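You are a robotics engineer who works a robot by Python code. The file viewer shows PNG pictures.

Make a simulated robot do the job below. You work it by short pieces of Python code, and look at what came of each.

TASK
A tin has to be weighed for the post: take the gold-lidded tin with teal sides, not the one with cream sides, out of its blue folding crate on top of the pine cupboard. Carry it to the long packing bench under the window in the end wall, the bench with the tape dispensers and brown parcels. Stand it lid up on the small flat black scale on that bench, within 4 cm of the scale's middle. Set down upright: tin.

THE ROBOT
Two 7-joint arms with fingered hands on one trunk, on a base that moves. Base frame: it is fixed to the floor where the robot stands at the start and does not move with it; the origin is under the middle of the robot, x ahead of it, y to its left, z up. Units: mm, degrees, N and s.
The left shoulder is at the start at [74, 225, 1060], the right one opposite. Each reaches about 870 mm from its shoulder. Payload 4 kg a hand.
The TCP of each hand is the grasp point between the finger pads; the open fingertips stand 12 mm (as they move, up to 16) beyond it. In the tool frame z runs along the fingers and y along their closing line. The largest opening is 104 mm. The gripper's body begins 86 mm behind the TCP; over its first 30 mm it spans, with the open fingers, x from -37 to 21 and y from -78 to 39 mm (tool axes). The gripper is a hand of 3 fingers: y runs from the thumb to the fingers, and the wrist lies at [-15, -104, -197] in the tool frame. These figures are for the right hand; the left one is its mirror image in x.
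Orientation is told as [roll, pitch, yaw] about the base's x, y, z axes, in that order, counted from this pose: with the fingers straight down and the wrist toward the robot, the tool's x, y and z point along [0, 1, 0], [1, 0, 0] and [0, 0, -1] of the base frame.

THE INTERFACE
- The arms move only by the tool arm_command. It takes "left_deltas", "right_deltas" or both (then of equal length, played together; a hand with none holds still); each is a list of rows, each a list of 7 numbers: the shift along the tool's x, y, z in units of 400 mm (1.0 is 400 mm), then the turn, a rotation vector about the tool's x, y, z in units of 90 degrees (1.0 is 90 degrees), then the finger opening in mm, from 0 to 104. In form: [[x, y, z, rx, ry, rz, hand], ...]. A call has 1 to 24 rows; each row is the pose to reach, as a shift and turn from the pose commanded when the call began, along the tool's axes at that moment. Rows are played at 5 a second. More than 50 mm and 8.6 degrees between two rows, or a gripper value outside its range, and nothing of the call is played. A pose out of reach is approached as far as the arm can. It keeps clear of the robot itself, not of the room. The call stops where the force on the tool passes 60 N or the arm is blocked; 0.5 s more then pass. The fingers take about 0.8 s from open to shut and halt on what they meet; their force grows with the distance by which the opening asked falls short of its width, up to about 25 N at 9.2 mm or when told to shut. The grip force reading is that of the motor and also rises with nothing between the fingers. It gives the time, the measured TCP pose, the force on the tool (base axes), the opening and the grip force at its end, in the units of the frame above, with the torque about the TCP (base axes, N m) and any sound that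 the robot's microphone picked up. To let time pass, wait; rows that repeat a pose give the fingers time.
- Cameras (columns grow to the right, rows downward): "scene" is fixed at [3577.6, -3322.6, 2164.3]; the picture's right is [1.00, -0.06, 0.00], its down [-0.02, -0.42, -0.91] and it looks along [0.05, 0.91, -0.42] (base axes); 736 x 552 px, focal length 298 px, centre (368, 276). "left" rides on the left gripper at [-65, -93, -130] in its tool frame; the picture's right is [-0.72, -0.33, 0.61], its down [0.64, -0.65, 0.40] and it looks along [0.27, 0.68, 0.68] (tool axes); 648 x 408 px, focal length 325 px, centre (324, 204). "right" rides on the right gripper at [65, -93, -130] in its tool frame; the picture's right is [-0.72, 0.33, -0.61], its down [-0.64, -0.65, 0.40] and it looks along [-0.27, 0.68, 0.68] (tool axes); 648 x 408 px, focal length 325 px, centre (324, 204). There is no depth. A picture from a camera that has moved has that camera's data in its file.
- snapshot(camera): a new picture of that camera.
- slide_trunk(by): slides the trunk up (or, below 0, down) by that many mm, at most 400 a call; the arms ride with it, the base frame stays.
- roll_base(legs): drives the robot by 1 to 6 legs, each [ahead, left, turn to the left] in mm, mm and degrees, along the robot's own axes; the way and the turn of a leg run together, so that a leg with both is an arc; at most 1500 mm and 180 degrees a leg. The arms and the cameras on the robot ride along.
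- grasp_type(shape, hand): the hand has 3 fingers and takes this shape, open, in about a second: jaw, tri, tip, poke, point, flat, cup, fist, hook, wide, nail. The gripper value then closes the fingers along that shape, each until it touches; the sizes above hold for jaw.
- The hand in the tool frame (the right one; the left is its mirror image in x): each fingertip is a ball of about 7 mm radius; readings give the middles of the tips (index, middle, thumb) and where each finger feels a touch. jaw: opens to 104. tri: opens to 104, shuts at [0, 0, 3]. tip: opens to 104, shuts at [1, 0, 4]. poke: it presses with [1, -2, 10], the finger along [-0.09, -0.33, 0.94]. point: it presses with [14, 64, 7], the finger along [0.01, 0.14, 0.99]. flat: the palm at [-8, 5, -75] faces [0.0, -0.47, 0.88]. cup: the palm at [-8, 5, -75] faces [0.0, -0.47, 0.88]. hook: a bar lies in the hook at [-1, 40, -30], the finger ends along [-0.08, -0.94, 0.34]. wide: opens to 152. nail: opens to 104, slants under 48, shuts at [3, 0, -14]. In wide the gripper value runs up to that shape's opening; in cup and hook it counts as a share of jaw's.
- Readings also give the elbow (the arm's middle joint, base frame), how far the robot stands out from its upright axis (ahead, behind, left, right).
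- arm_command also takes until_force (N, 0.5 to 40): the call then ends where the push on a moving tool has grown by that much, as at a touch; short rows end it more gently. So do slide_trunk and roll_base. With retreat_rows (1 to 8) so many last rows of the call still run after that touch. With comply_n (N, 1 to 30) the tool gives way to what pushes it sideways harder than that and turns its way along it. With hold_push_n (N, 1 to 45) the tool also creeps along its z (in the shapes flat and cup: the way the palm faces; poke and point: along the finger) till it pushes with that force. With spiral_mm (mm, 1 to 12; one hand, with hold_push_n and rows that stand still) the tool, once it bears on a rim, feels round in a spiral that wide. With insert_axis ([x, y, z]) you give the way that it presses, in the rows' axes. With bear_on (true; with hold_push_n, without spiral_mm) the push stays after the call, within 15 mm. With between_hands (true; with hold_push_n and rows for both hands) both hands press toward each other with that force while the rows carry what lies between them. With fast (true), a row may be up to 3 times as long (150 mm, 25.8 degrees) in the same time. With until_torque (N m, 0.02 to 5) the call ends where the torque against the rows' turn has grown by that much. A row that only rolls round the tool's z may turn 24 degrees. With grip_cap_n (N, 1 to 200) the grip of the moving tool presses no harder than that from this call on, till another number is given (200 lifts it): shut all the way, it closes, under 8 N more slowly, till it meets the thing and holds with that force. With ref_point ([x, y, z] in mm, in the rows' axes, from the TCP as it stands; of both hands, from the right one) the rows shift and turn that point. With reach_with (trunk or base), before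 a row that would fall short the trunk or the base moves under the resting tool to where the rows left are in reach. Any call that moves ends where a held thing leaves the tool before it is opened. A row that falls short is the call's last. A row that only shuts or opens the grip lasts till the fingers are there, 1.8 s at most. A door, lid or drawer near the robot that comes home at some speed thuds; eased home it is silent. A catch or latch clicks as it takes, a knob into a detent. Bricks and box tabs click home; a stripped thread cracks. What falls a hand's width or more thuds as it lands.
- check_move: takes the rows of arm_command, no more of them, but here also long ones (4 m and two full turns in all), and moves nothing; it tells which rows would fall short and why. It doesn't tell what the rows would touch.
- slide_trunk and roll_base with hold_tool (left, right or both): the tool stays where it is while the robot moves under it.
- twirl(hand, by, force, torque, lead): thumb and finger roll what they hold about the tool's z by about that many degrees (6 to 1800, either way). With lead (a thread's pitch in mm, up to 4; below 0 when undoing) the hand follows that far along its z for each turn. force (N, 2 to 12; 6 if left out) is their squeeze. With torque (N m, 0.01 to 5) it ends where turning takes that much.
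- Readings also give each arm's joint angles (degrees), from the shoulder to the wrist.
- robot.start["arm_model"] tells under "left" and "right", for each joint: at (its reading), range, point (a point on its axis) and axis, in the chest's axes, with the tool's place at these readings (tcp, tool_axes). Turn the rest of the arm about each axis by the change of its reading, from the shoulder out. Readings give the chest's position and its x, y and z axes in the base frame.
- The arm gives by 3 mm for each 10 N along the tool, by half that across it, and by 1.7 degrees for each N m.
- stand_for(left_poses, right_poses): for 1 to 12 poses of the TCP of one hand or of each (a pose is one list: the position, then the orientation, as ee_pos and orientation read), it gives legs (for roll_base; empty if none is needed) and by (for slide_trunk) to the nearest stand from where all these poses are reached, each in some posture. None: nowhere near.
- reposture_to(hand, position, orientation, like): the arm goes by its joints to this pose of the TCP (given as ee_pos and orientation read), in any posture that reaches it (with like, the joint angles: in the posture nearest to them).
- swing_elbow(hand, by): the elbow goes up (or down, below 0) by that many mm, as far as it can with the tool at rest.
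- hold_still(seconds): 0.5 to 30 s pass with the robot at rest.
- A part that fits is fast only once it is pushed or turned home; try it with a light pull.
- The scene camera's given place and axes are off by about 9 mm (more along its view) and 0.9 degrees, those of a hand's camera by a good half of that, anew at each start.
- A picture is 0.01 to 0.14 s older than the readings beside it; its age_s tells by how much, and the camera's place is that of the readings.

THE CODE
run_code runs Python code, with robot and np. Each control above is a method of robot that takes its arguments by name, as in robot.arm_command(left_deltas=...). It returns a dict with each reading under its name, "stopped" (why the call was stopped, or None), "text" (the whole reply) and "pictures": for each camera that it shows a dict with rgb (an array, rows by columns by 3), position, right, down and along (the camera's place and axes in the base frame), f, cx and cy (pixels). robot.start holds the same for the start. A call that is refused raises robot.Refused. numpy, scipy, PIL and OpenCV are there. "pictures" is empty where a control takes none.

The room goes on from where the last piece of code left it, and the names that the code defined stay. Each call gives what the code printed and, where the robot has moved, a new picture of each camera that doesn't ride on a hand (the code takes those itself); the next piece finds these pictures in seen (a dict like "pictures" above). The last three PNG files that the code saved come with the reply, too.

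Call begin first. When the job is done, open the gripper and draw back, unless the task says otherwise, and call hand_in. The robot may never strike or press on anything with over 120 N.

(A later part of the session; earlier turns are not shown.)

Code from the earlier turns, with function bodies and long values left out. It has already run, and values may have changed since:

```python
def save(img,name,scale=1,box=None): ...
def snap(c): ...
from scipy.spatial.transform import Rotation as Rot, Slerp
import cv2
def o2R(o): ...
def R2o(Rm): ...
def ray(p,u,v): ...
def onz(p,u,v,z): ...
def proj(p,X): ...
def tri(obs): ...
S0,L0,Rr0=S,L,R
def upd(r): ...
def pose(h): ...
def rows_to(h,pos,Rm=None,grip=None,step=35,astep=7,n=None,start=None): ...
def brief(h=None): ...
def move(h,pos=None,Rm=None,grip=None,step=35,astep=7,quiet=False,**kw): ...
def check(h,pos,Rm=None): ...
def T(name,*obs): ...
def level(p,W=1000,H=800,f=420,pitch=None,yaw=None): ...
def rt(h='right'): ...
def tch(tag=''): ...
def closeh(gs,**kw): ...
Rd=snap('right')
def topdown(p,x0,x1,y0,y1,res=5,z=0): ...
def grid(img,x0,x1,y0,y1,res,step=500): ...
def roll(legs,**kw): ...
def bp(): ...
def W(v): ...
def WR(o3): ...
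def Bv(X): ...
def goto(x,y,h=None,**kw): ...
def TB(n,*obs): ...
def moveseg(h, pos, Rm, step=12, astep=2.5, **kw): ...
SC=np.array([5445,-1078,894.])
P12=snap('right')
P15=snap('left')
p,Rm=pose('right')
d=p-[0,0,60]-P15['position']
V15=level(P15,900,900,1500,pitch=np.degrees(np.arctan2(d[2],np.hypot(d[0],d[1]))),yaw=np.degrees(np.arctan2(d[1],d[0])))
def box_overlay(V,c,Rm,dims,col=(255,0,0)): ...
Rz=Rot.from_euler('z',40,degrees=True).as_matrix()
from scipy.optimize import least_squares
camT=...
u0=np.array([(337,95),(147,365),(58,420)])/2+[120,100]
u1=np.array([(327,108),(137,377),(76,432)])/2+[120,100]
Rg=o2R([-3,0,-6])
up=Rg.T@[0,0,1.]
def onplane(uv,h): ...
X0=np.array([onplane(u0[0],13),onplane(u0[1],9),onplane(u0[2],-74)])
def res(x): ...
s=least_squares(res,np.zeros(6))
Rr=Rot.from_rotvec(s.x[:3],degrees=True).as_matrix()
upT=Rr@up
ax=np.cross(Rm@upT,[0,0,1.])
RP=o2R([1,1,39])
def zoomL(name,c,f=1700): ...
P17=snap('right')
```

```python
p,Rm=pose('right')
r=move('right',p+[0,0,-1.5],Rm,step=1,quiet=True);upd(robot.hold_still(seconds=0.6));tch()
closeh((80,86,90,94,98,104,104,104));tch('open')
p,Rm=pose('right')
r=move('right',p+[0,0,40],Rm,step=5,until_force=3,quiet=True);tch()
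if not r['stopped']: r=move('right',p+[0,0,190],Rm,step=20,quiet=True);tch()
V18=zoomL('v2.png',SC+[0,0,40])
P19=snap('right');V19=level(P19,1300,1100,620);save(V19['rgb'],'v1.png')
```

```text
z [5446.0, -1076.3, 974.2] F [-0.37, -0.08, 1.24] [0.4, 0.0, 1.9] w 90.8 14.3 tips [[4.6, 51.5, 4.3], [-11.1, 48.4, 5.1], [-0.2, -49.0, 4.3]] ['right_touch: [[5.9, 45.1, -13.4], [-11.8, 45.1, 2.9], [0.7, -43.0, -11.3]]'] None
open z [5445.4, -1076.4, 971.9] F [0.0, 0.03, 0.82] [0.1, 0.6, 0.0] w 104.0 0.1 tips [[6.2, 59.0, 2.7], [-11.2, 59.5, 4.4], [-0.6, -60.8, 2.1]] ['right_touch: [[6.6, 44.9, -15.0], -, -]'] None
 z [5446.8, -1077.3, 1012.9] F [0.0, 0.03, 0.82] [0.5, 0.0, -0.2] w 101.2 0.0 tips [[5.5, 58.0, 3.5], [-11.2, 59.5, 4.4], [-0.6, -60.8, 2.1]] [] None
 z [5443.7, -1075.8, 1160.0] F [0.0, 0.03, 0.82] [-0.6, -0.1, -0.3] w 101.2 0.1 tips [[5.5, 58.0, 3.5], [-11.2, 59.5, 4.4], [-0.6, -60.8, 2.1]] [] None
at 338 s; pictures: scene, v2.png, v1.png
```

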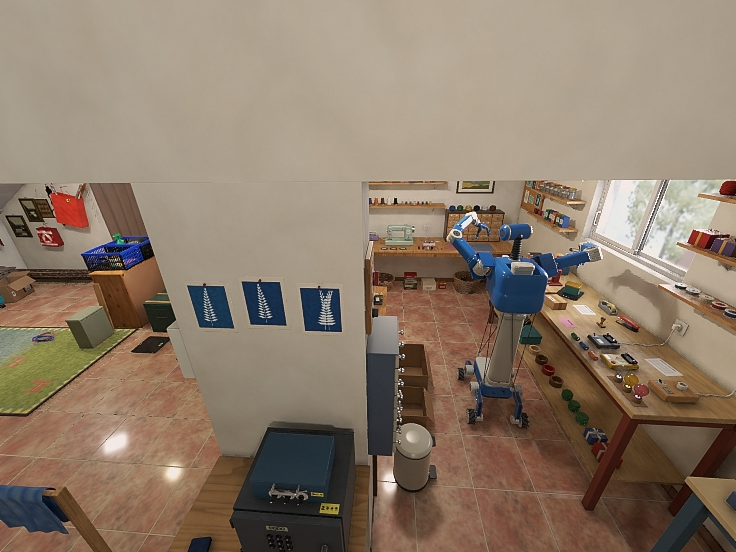

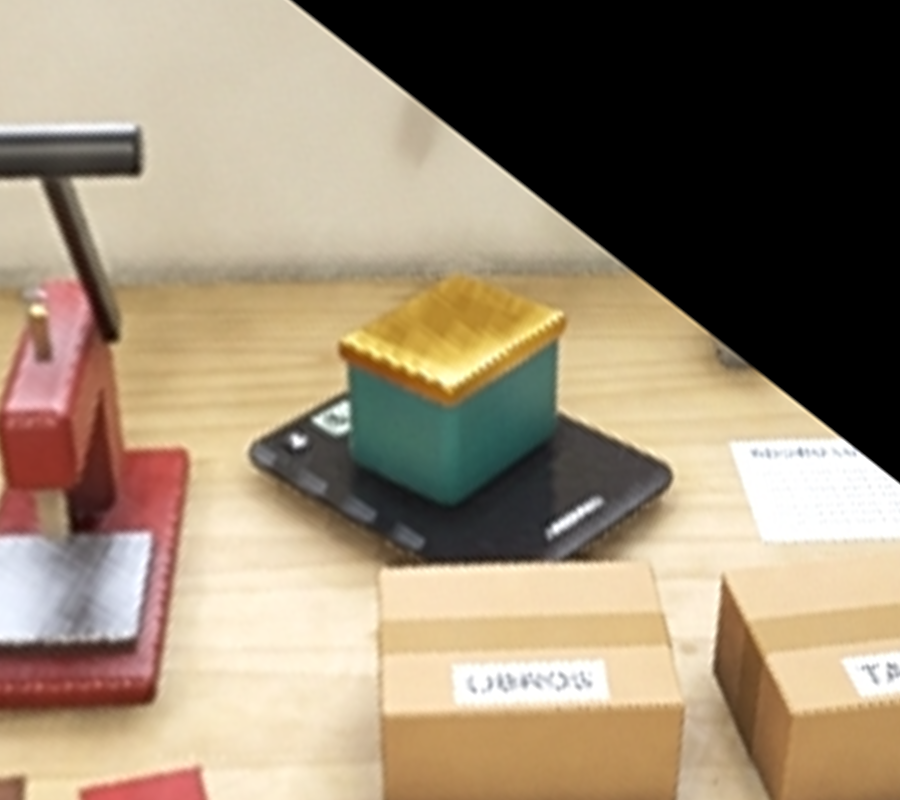

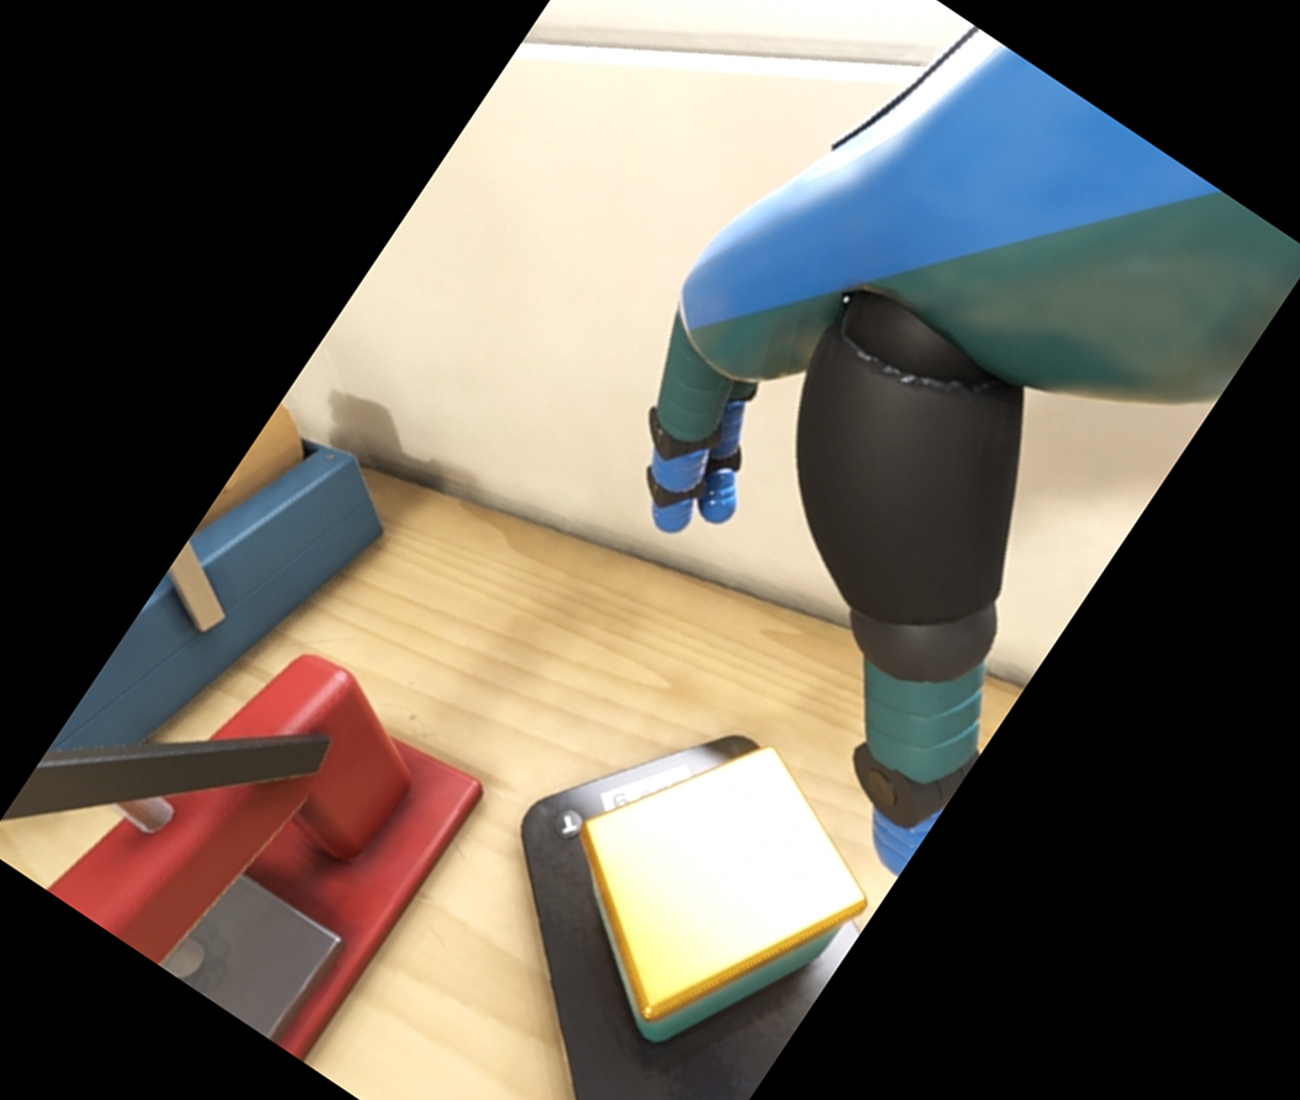

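```python
cs=[TB('lid FL',(V19,582,822),(V18,338,342)),TB('lid FR',(V19,772,745),(V18,457,274)),TB('lid NR',(V19,868,904),(V18,568,316)),TB('lid NL',(V19,646,1018),(V18,450,390))]
print('tin',np.mean(cs,0))
a=TB('scale FL',(V19,518,810),(V18,243,447));print('scale by diagonal',(onz(V18,243,447,894)+onz(V18,682,470,894))/2)
t=SC+[55,25,330];Rv=o2R([0,20,39])
c=check('right',t,Rv);print(c)
if c.startswith('every'):
    r=move('right',t,Rv,step=15,astep=3)
    P20=snap('right');V20=level(P20,1200,1100,700);save(V20['rgb'],'v1.png')
```

```text
lid FL [ 5446.5 -1011.2   980.5] [ 476.2 -673.4  980.5] [array([0.2, 0.2]), array([-0.2, -0.1])]
lid FR [ 5516.3 -1094.9   981.9] [ 403.6 -754.7  981.9] [array([-0.2, -0.1]), array([0.2, 0. ])]
lid NR [ 5450.5 -1150.4   982.5] [ 339.1 -697.8  982.5] [array([1.5, 0.7]), array([-1.1,  0.1])]
lid NL [ 5380.2 -1066.4   981.8] [ 411.9 -615.9  981.8] [array([0.8, 0.6]), array([-0.7, -0.1])]
tin [ 5448.4 -1080.7   981.7]
scale FL [5470.9 -950.9  897.6] [ 539.4 -688.8  897.6] [array([1.1, 1. ]), array([-1.4, -0.6])]
scale by diagonal [ 5439.8 -1083.5   894. ]
every row is in reach
right fingertips at the last pose, as now bent (base frame): [[5539.0, -1015.0, 1202.0], [5550.0, -1028.0, 1201.0], [5457.0, -1089.0, 1244.0]]
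right pos [5500.0, -1053.5, 1224.9] ori [0.1, 20.2, 38.9] F [-0.3, -0.1, -0.7] grip 101.2 0.2 elbow [5250.7, -1288.0, 1356.2] q [74.2, 95.9, -61.9, 41.8, 90.6, -89.6, 6.8]
t 342.2 base [4710.7, -1383.8, 81.6] out [571.0, 341.0, 483.0, 804.0] trunk [-677.0, 263.0] stopped None
at 342 s; pictures: scene, v1.png
```

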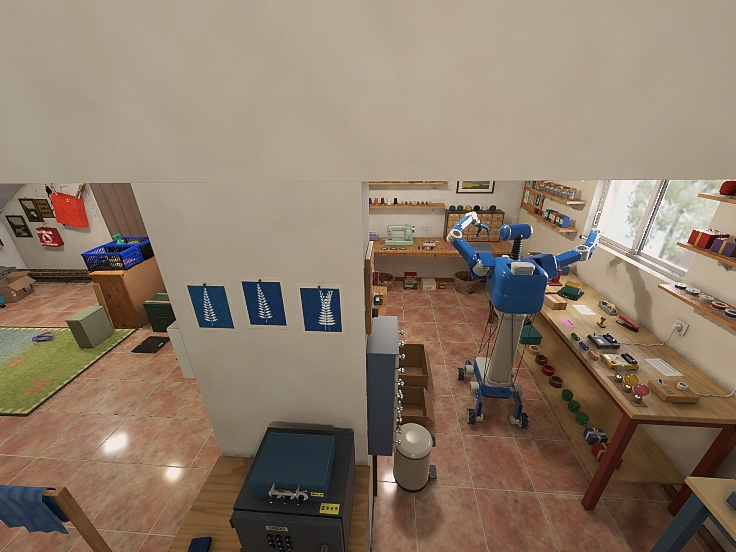

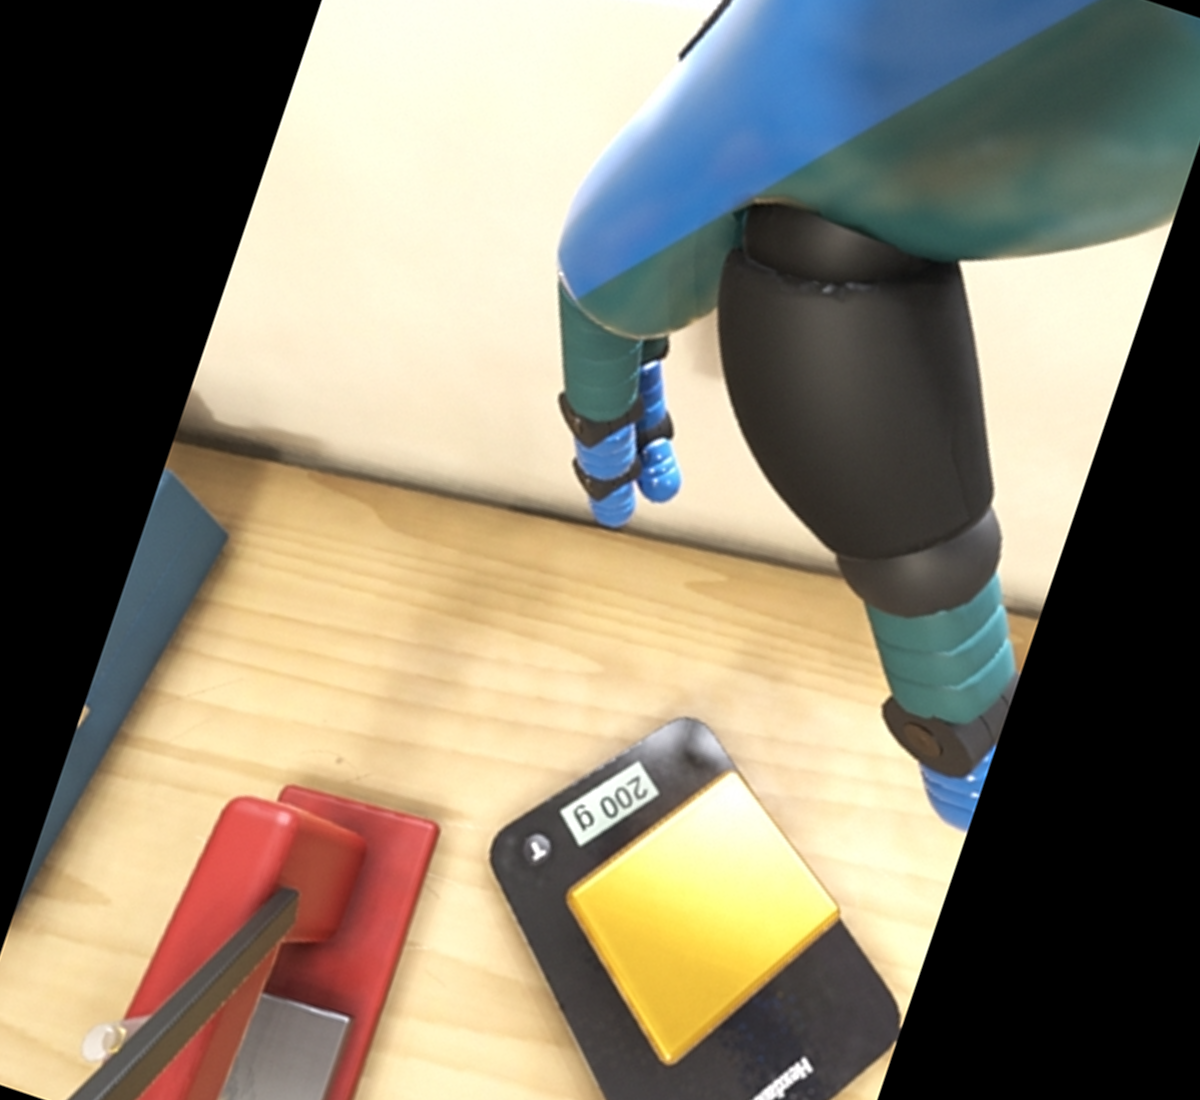

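```python
print('tin',np.mean([onz(V20,u,v,982) for u,v in ((566,893),(731,768),(841,914),(668,1066))],0),'scale',(onz(V20,483,842,894)+onz(V20,914,1030,894))/2)
t=W([330,-640,1270]);Rv=WR([0,0,-45])
c=check('right',t,Rv);print(c)
if c.startswith('every'): r=move('right',t,Rv,step=15,astep=3)
roll([[-200,0,0]])
upd(robot.hold_still(seconds=2))
V21=zoomL('v2.png',SC+[0,0,40],f=1100)
S=snap('scene')
save(np.vstack([np.hstack([S0['rgb'][220:380,20:200],S0['rgb'][240:400,520:700]]),np.hstack([S['rgb'][220:380,20:200],S['rgb'][240:400,520:700]])]),'s1.png',3.2)
```

```text
tin [ 5449.5 -1079.3   982. ] scale [ 5438.4 -1080.9   894. ]
every row is in reach
right fingertips at the last pose, as now bent (base frame): [[5436.0, -1112.0, 1267.0], [5447.0, -1125.0, 1266.0], [5345.0, -1187.0, 1267.0]]
right pos [5393.2, -1149.7, 1270.0] ori [0.3, 0.1, 36.6] F [0.9, 0.7, -0.7] grip 101.2 0.2 elbow [5171.6, -1505.7, 1415.2] q [70.9, 140.7, -68.3, 105.7, 98.5, -65.2, 34.1]
t 347.3 base [4710.7, -1384.0, 81.6] out [571.0, 342.0, 482.0, 707.0] trunk [-677.0, 263.0] stopped None
base [4682.3, -1581.4, 81.4] out [570.0, 338.0, 482.0, 707.0] stopped None [] 0.0 [0.5, -0.6, 0.0] t 349.6
at 354 s; pictures: scene, v2.png, s1.png
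```

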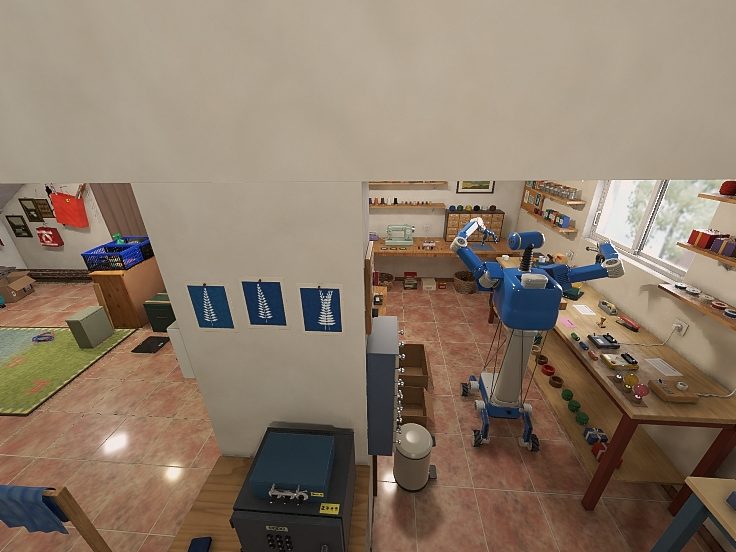

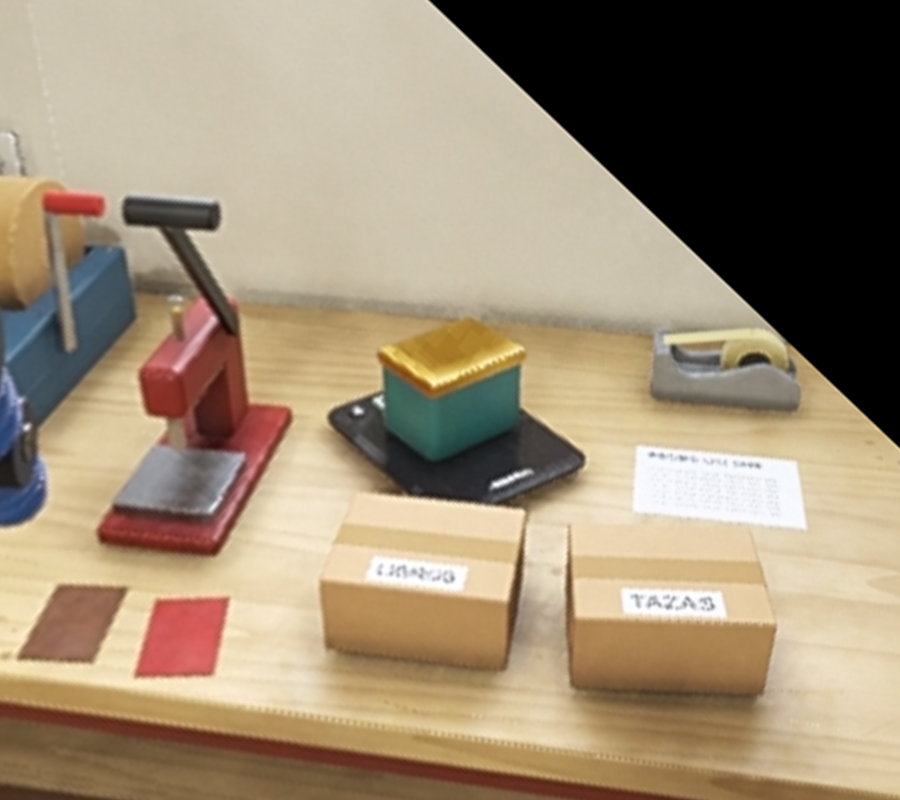

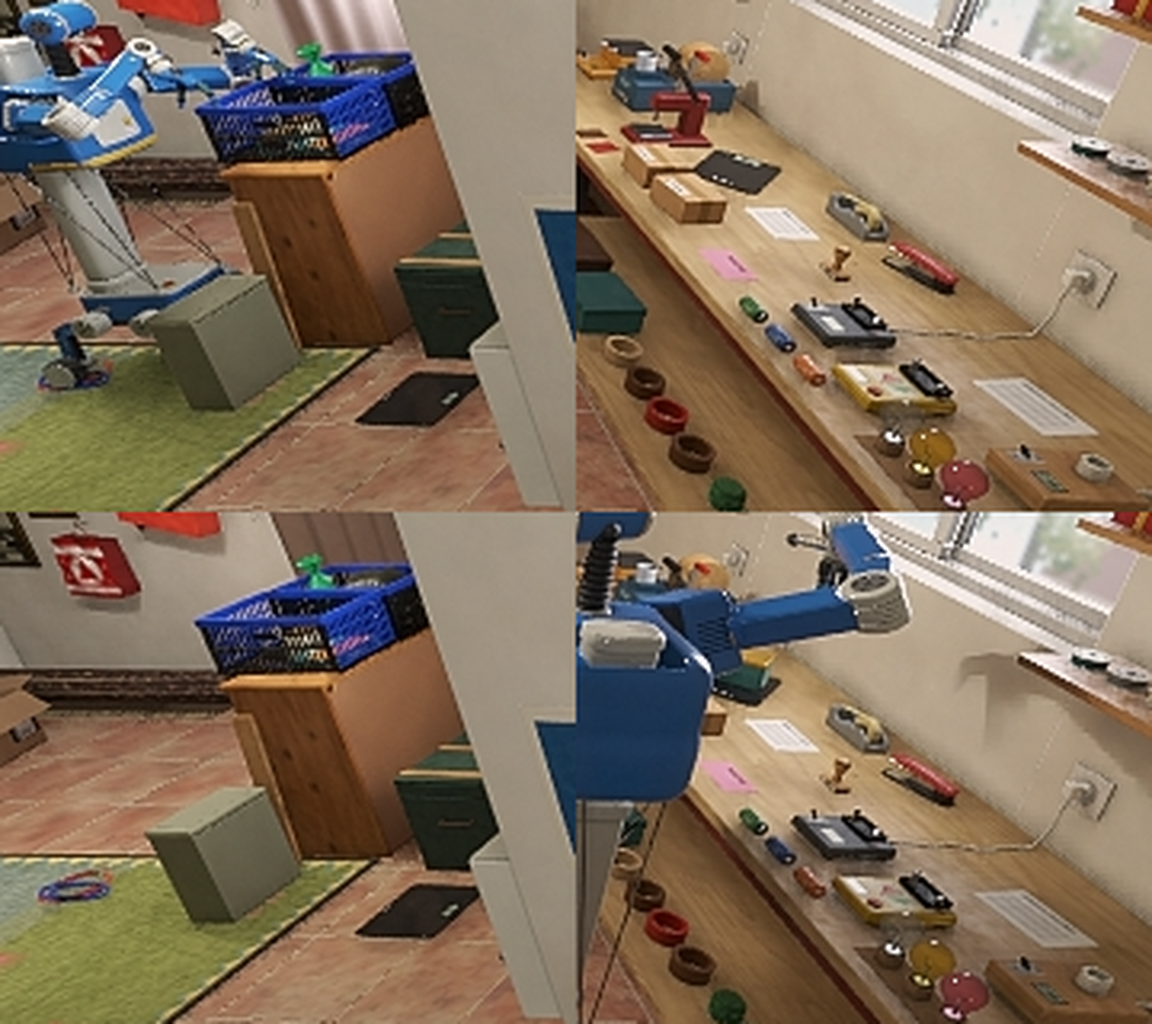

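Request:
hand_in()

```text
Handed in.
```

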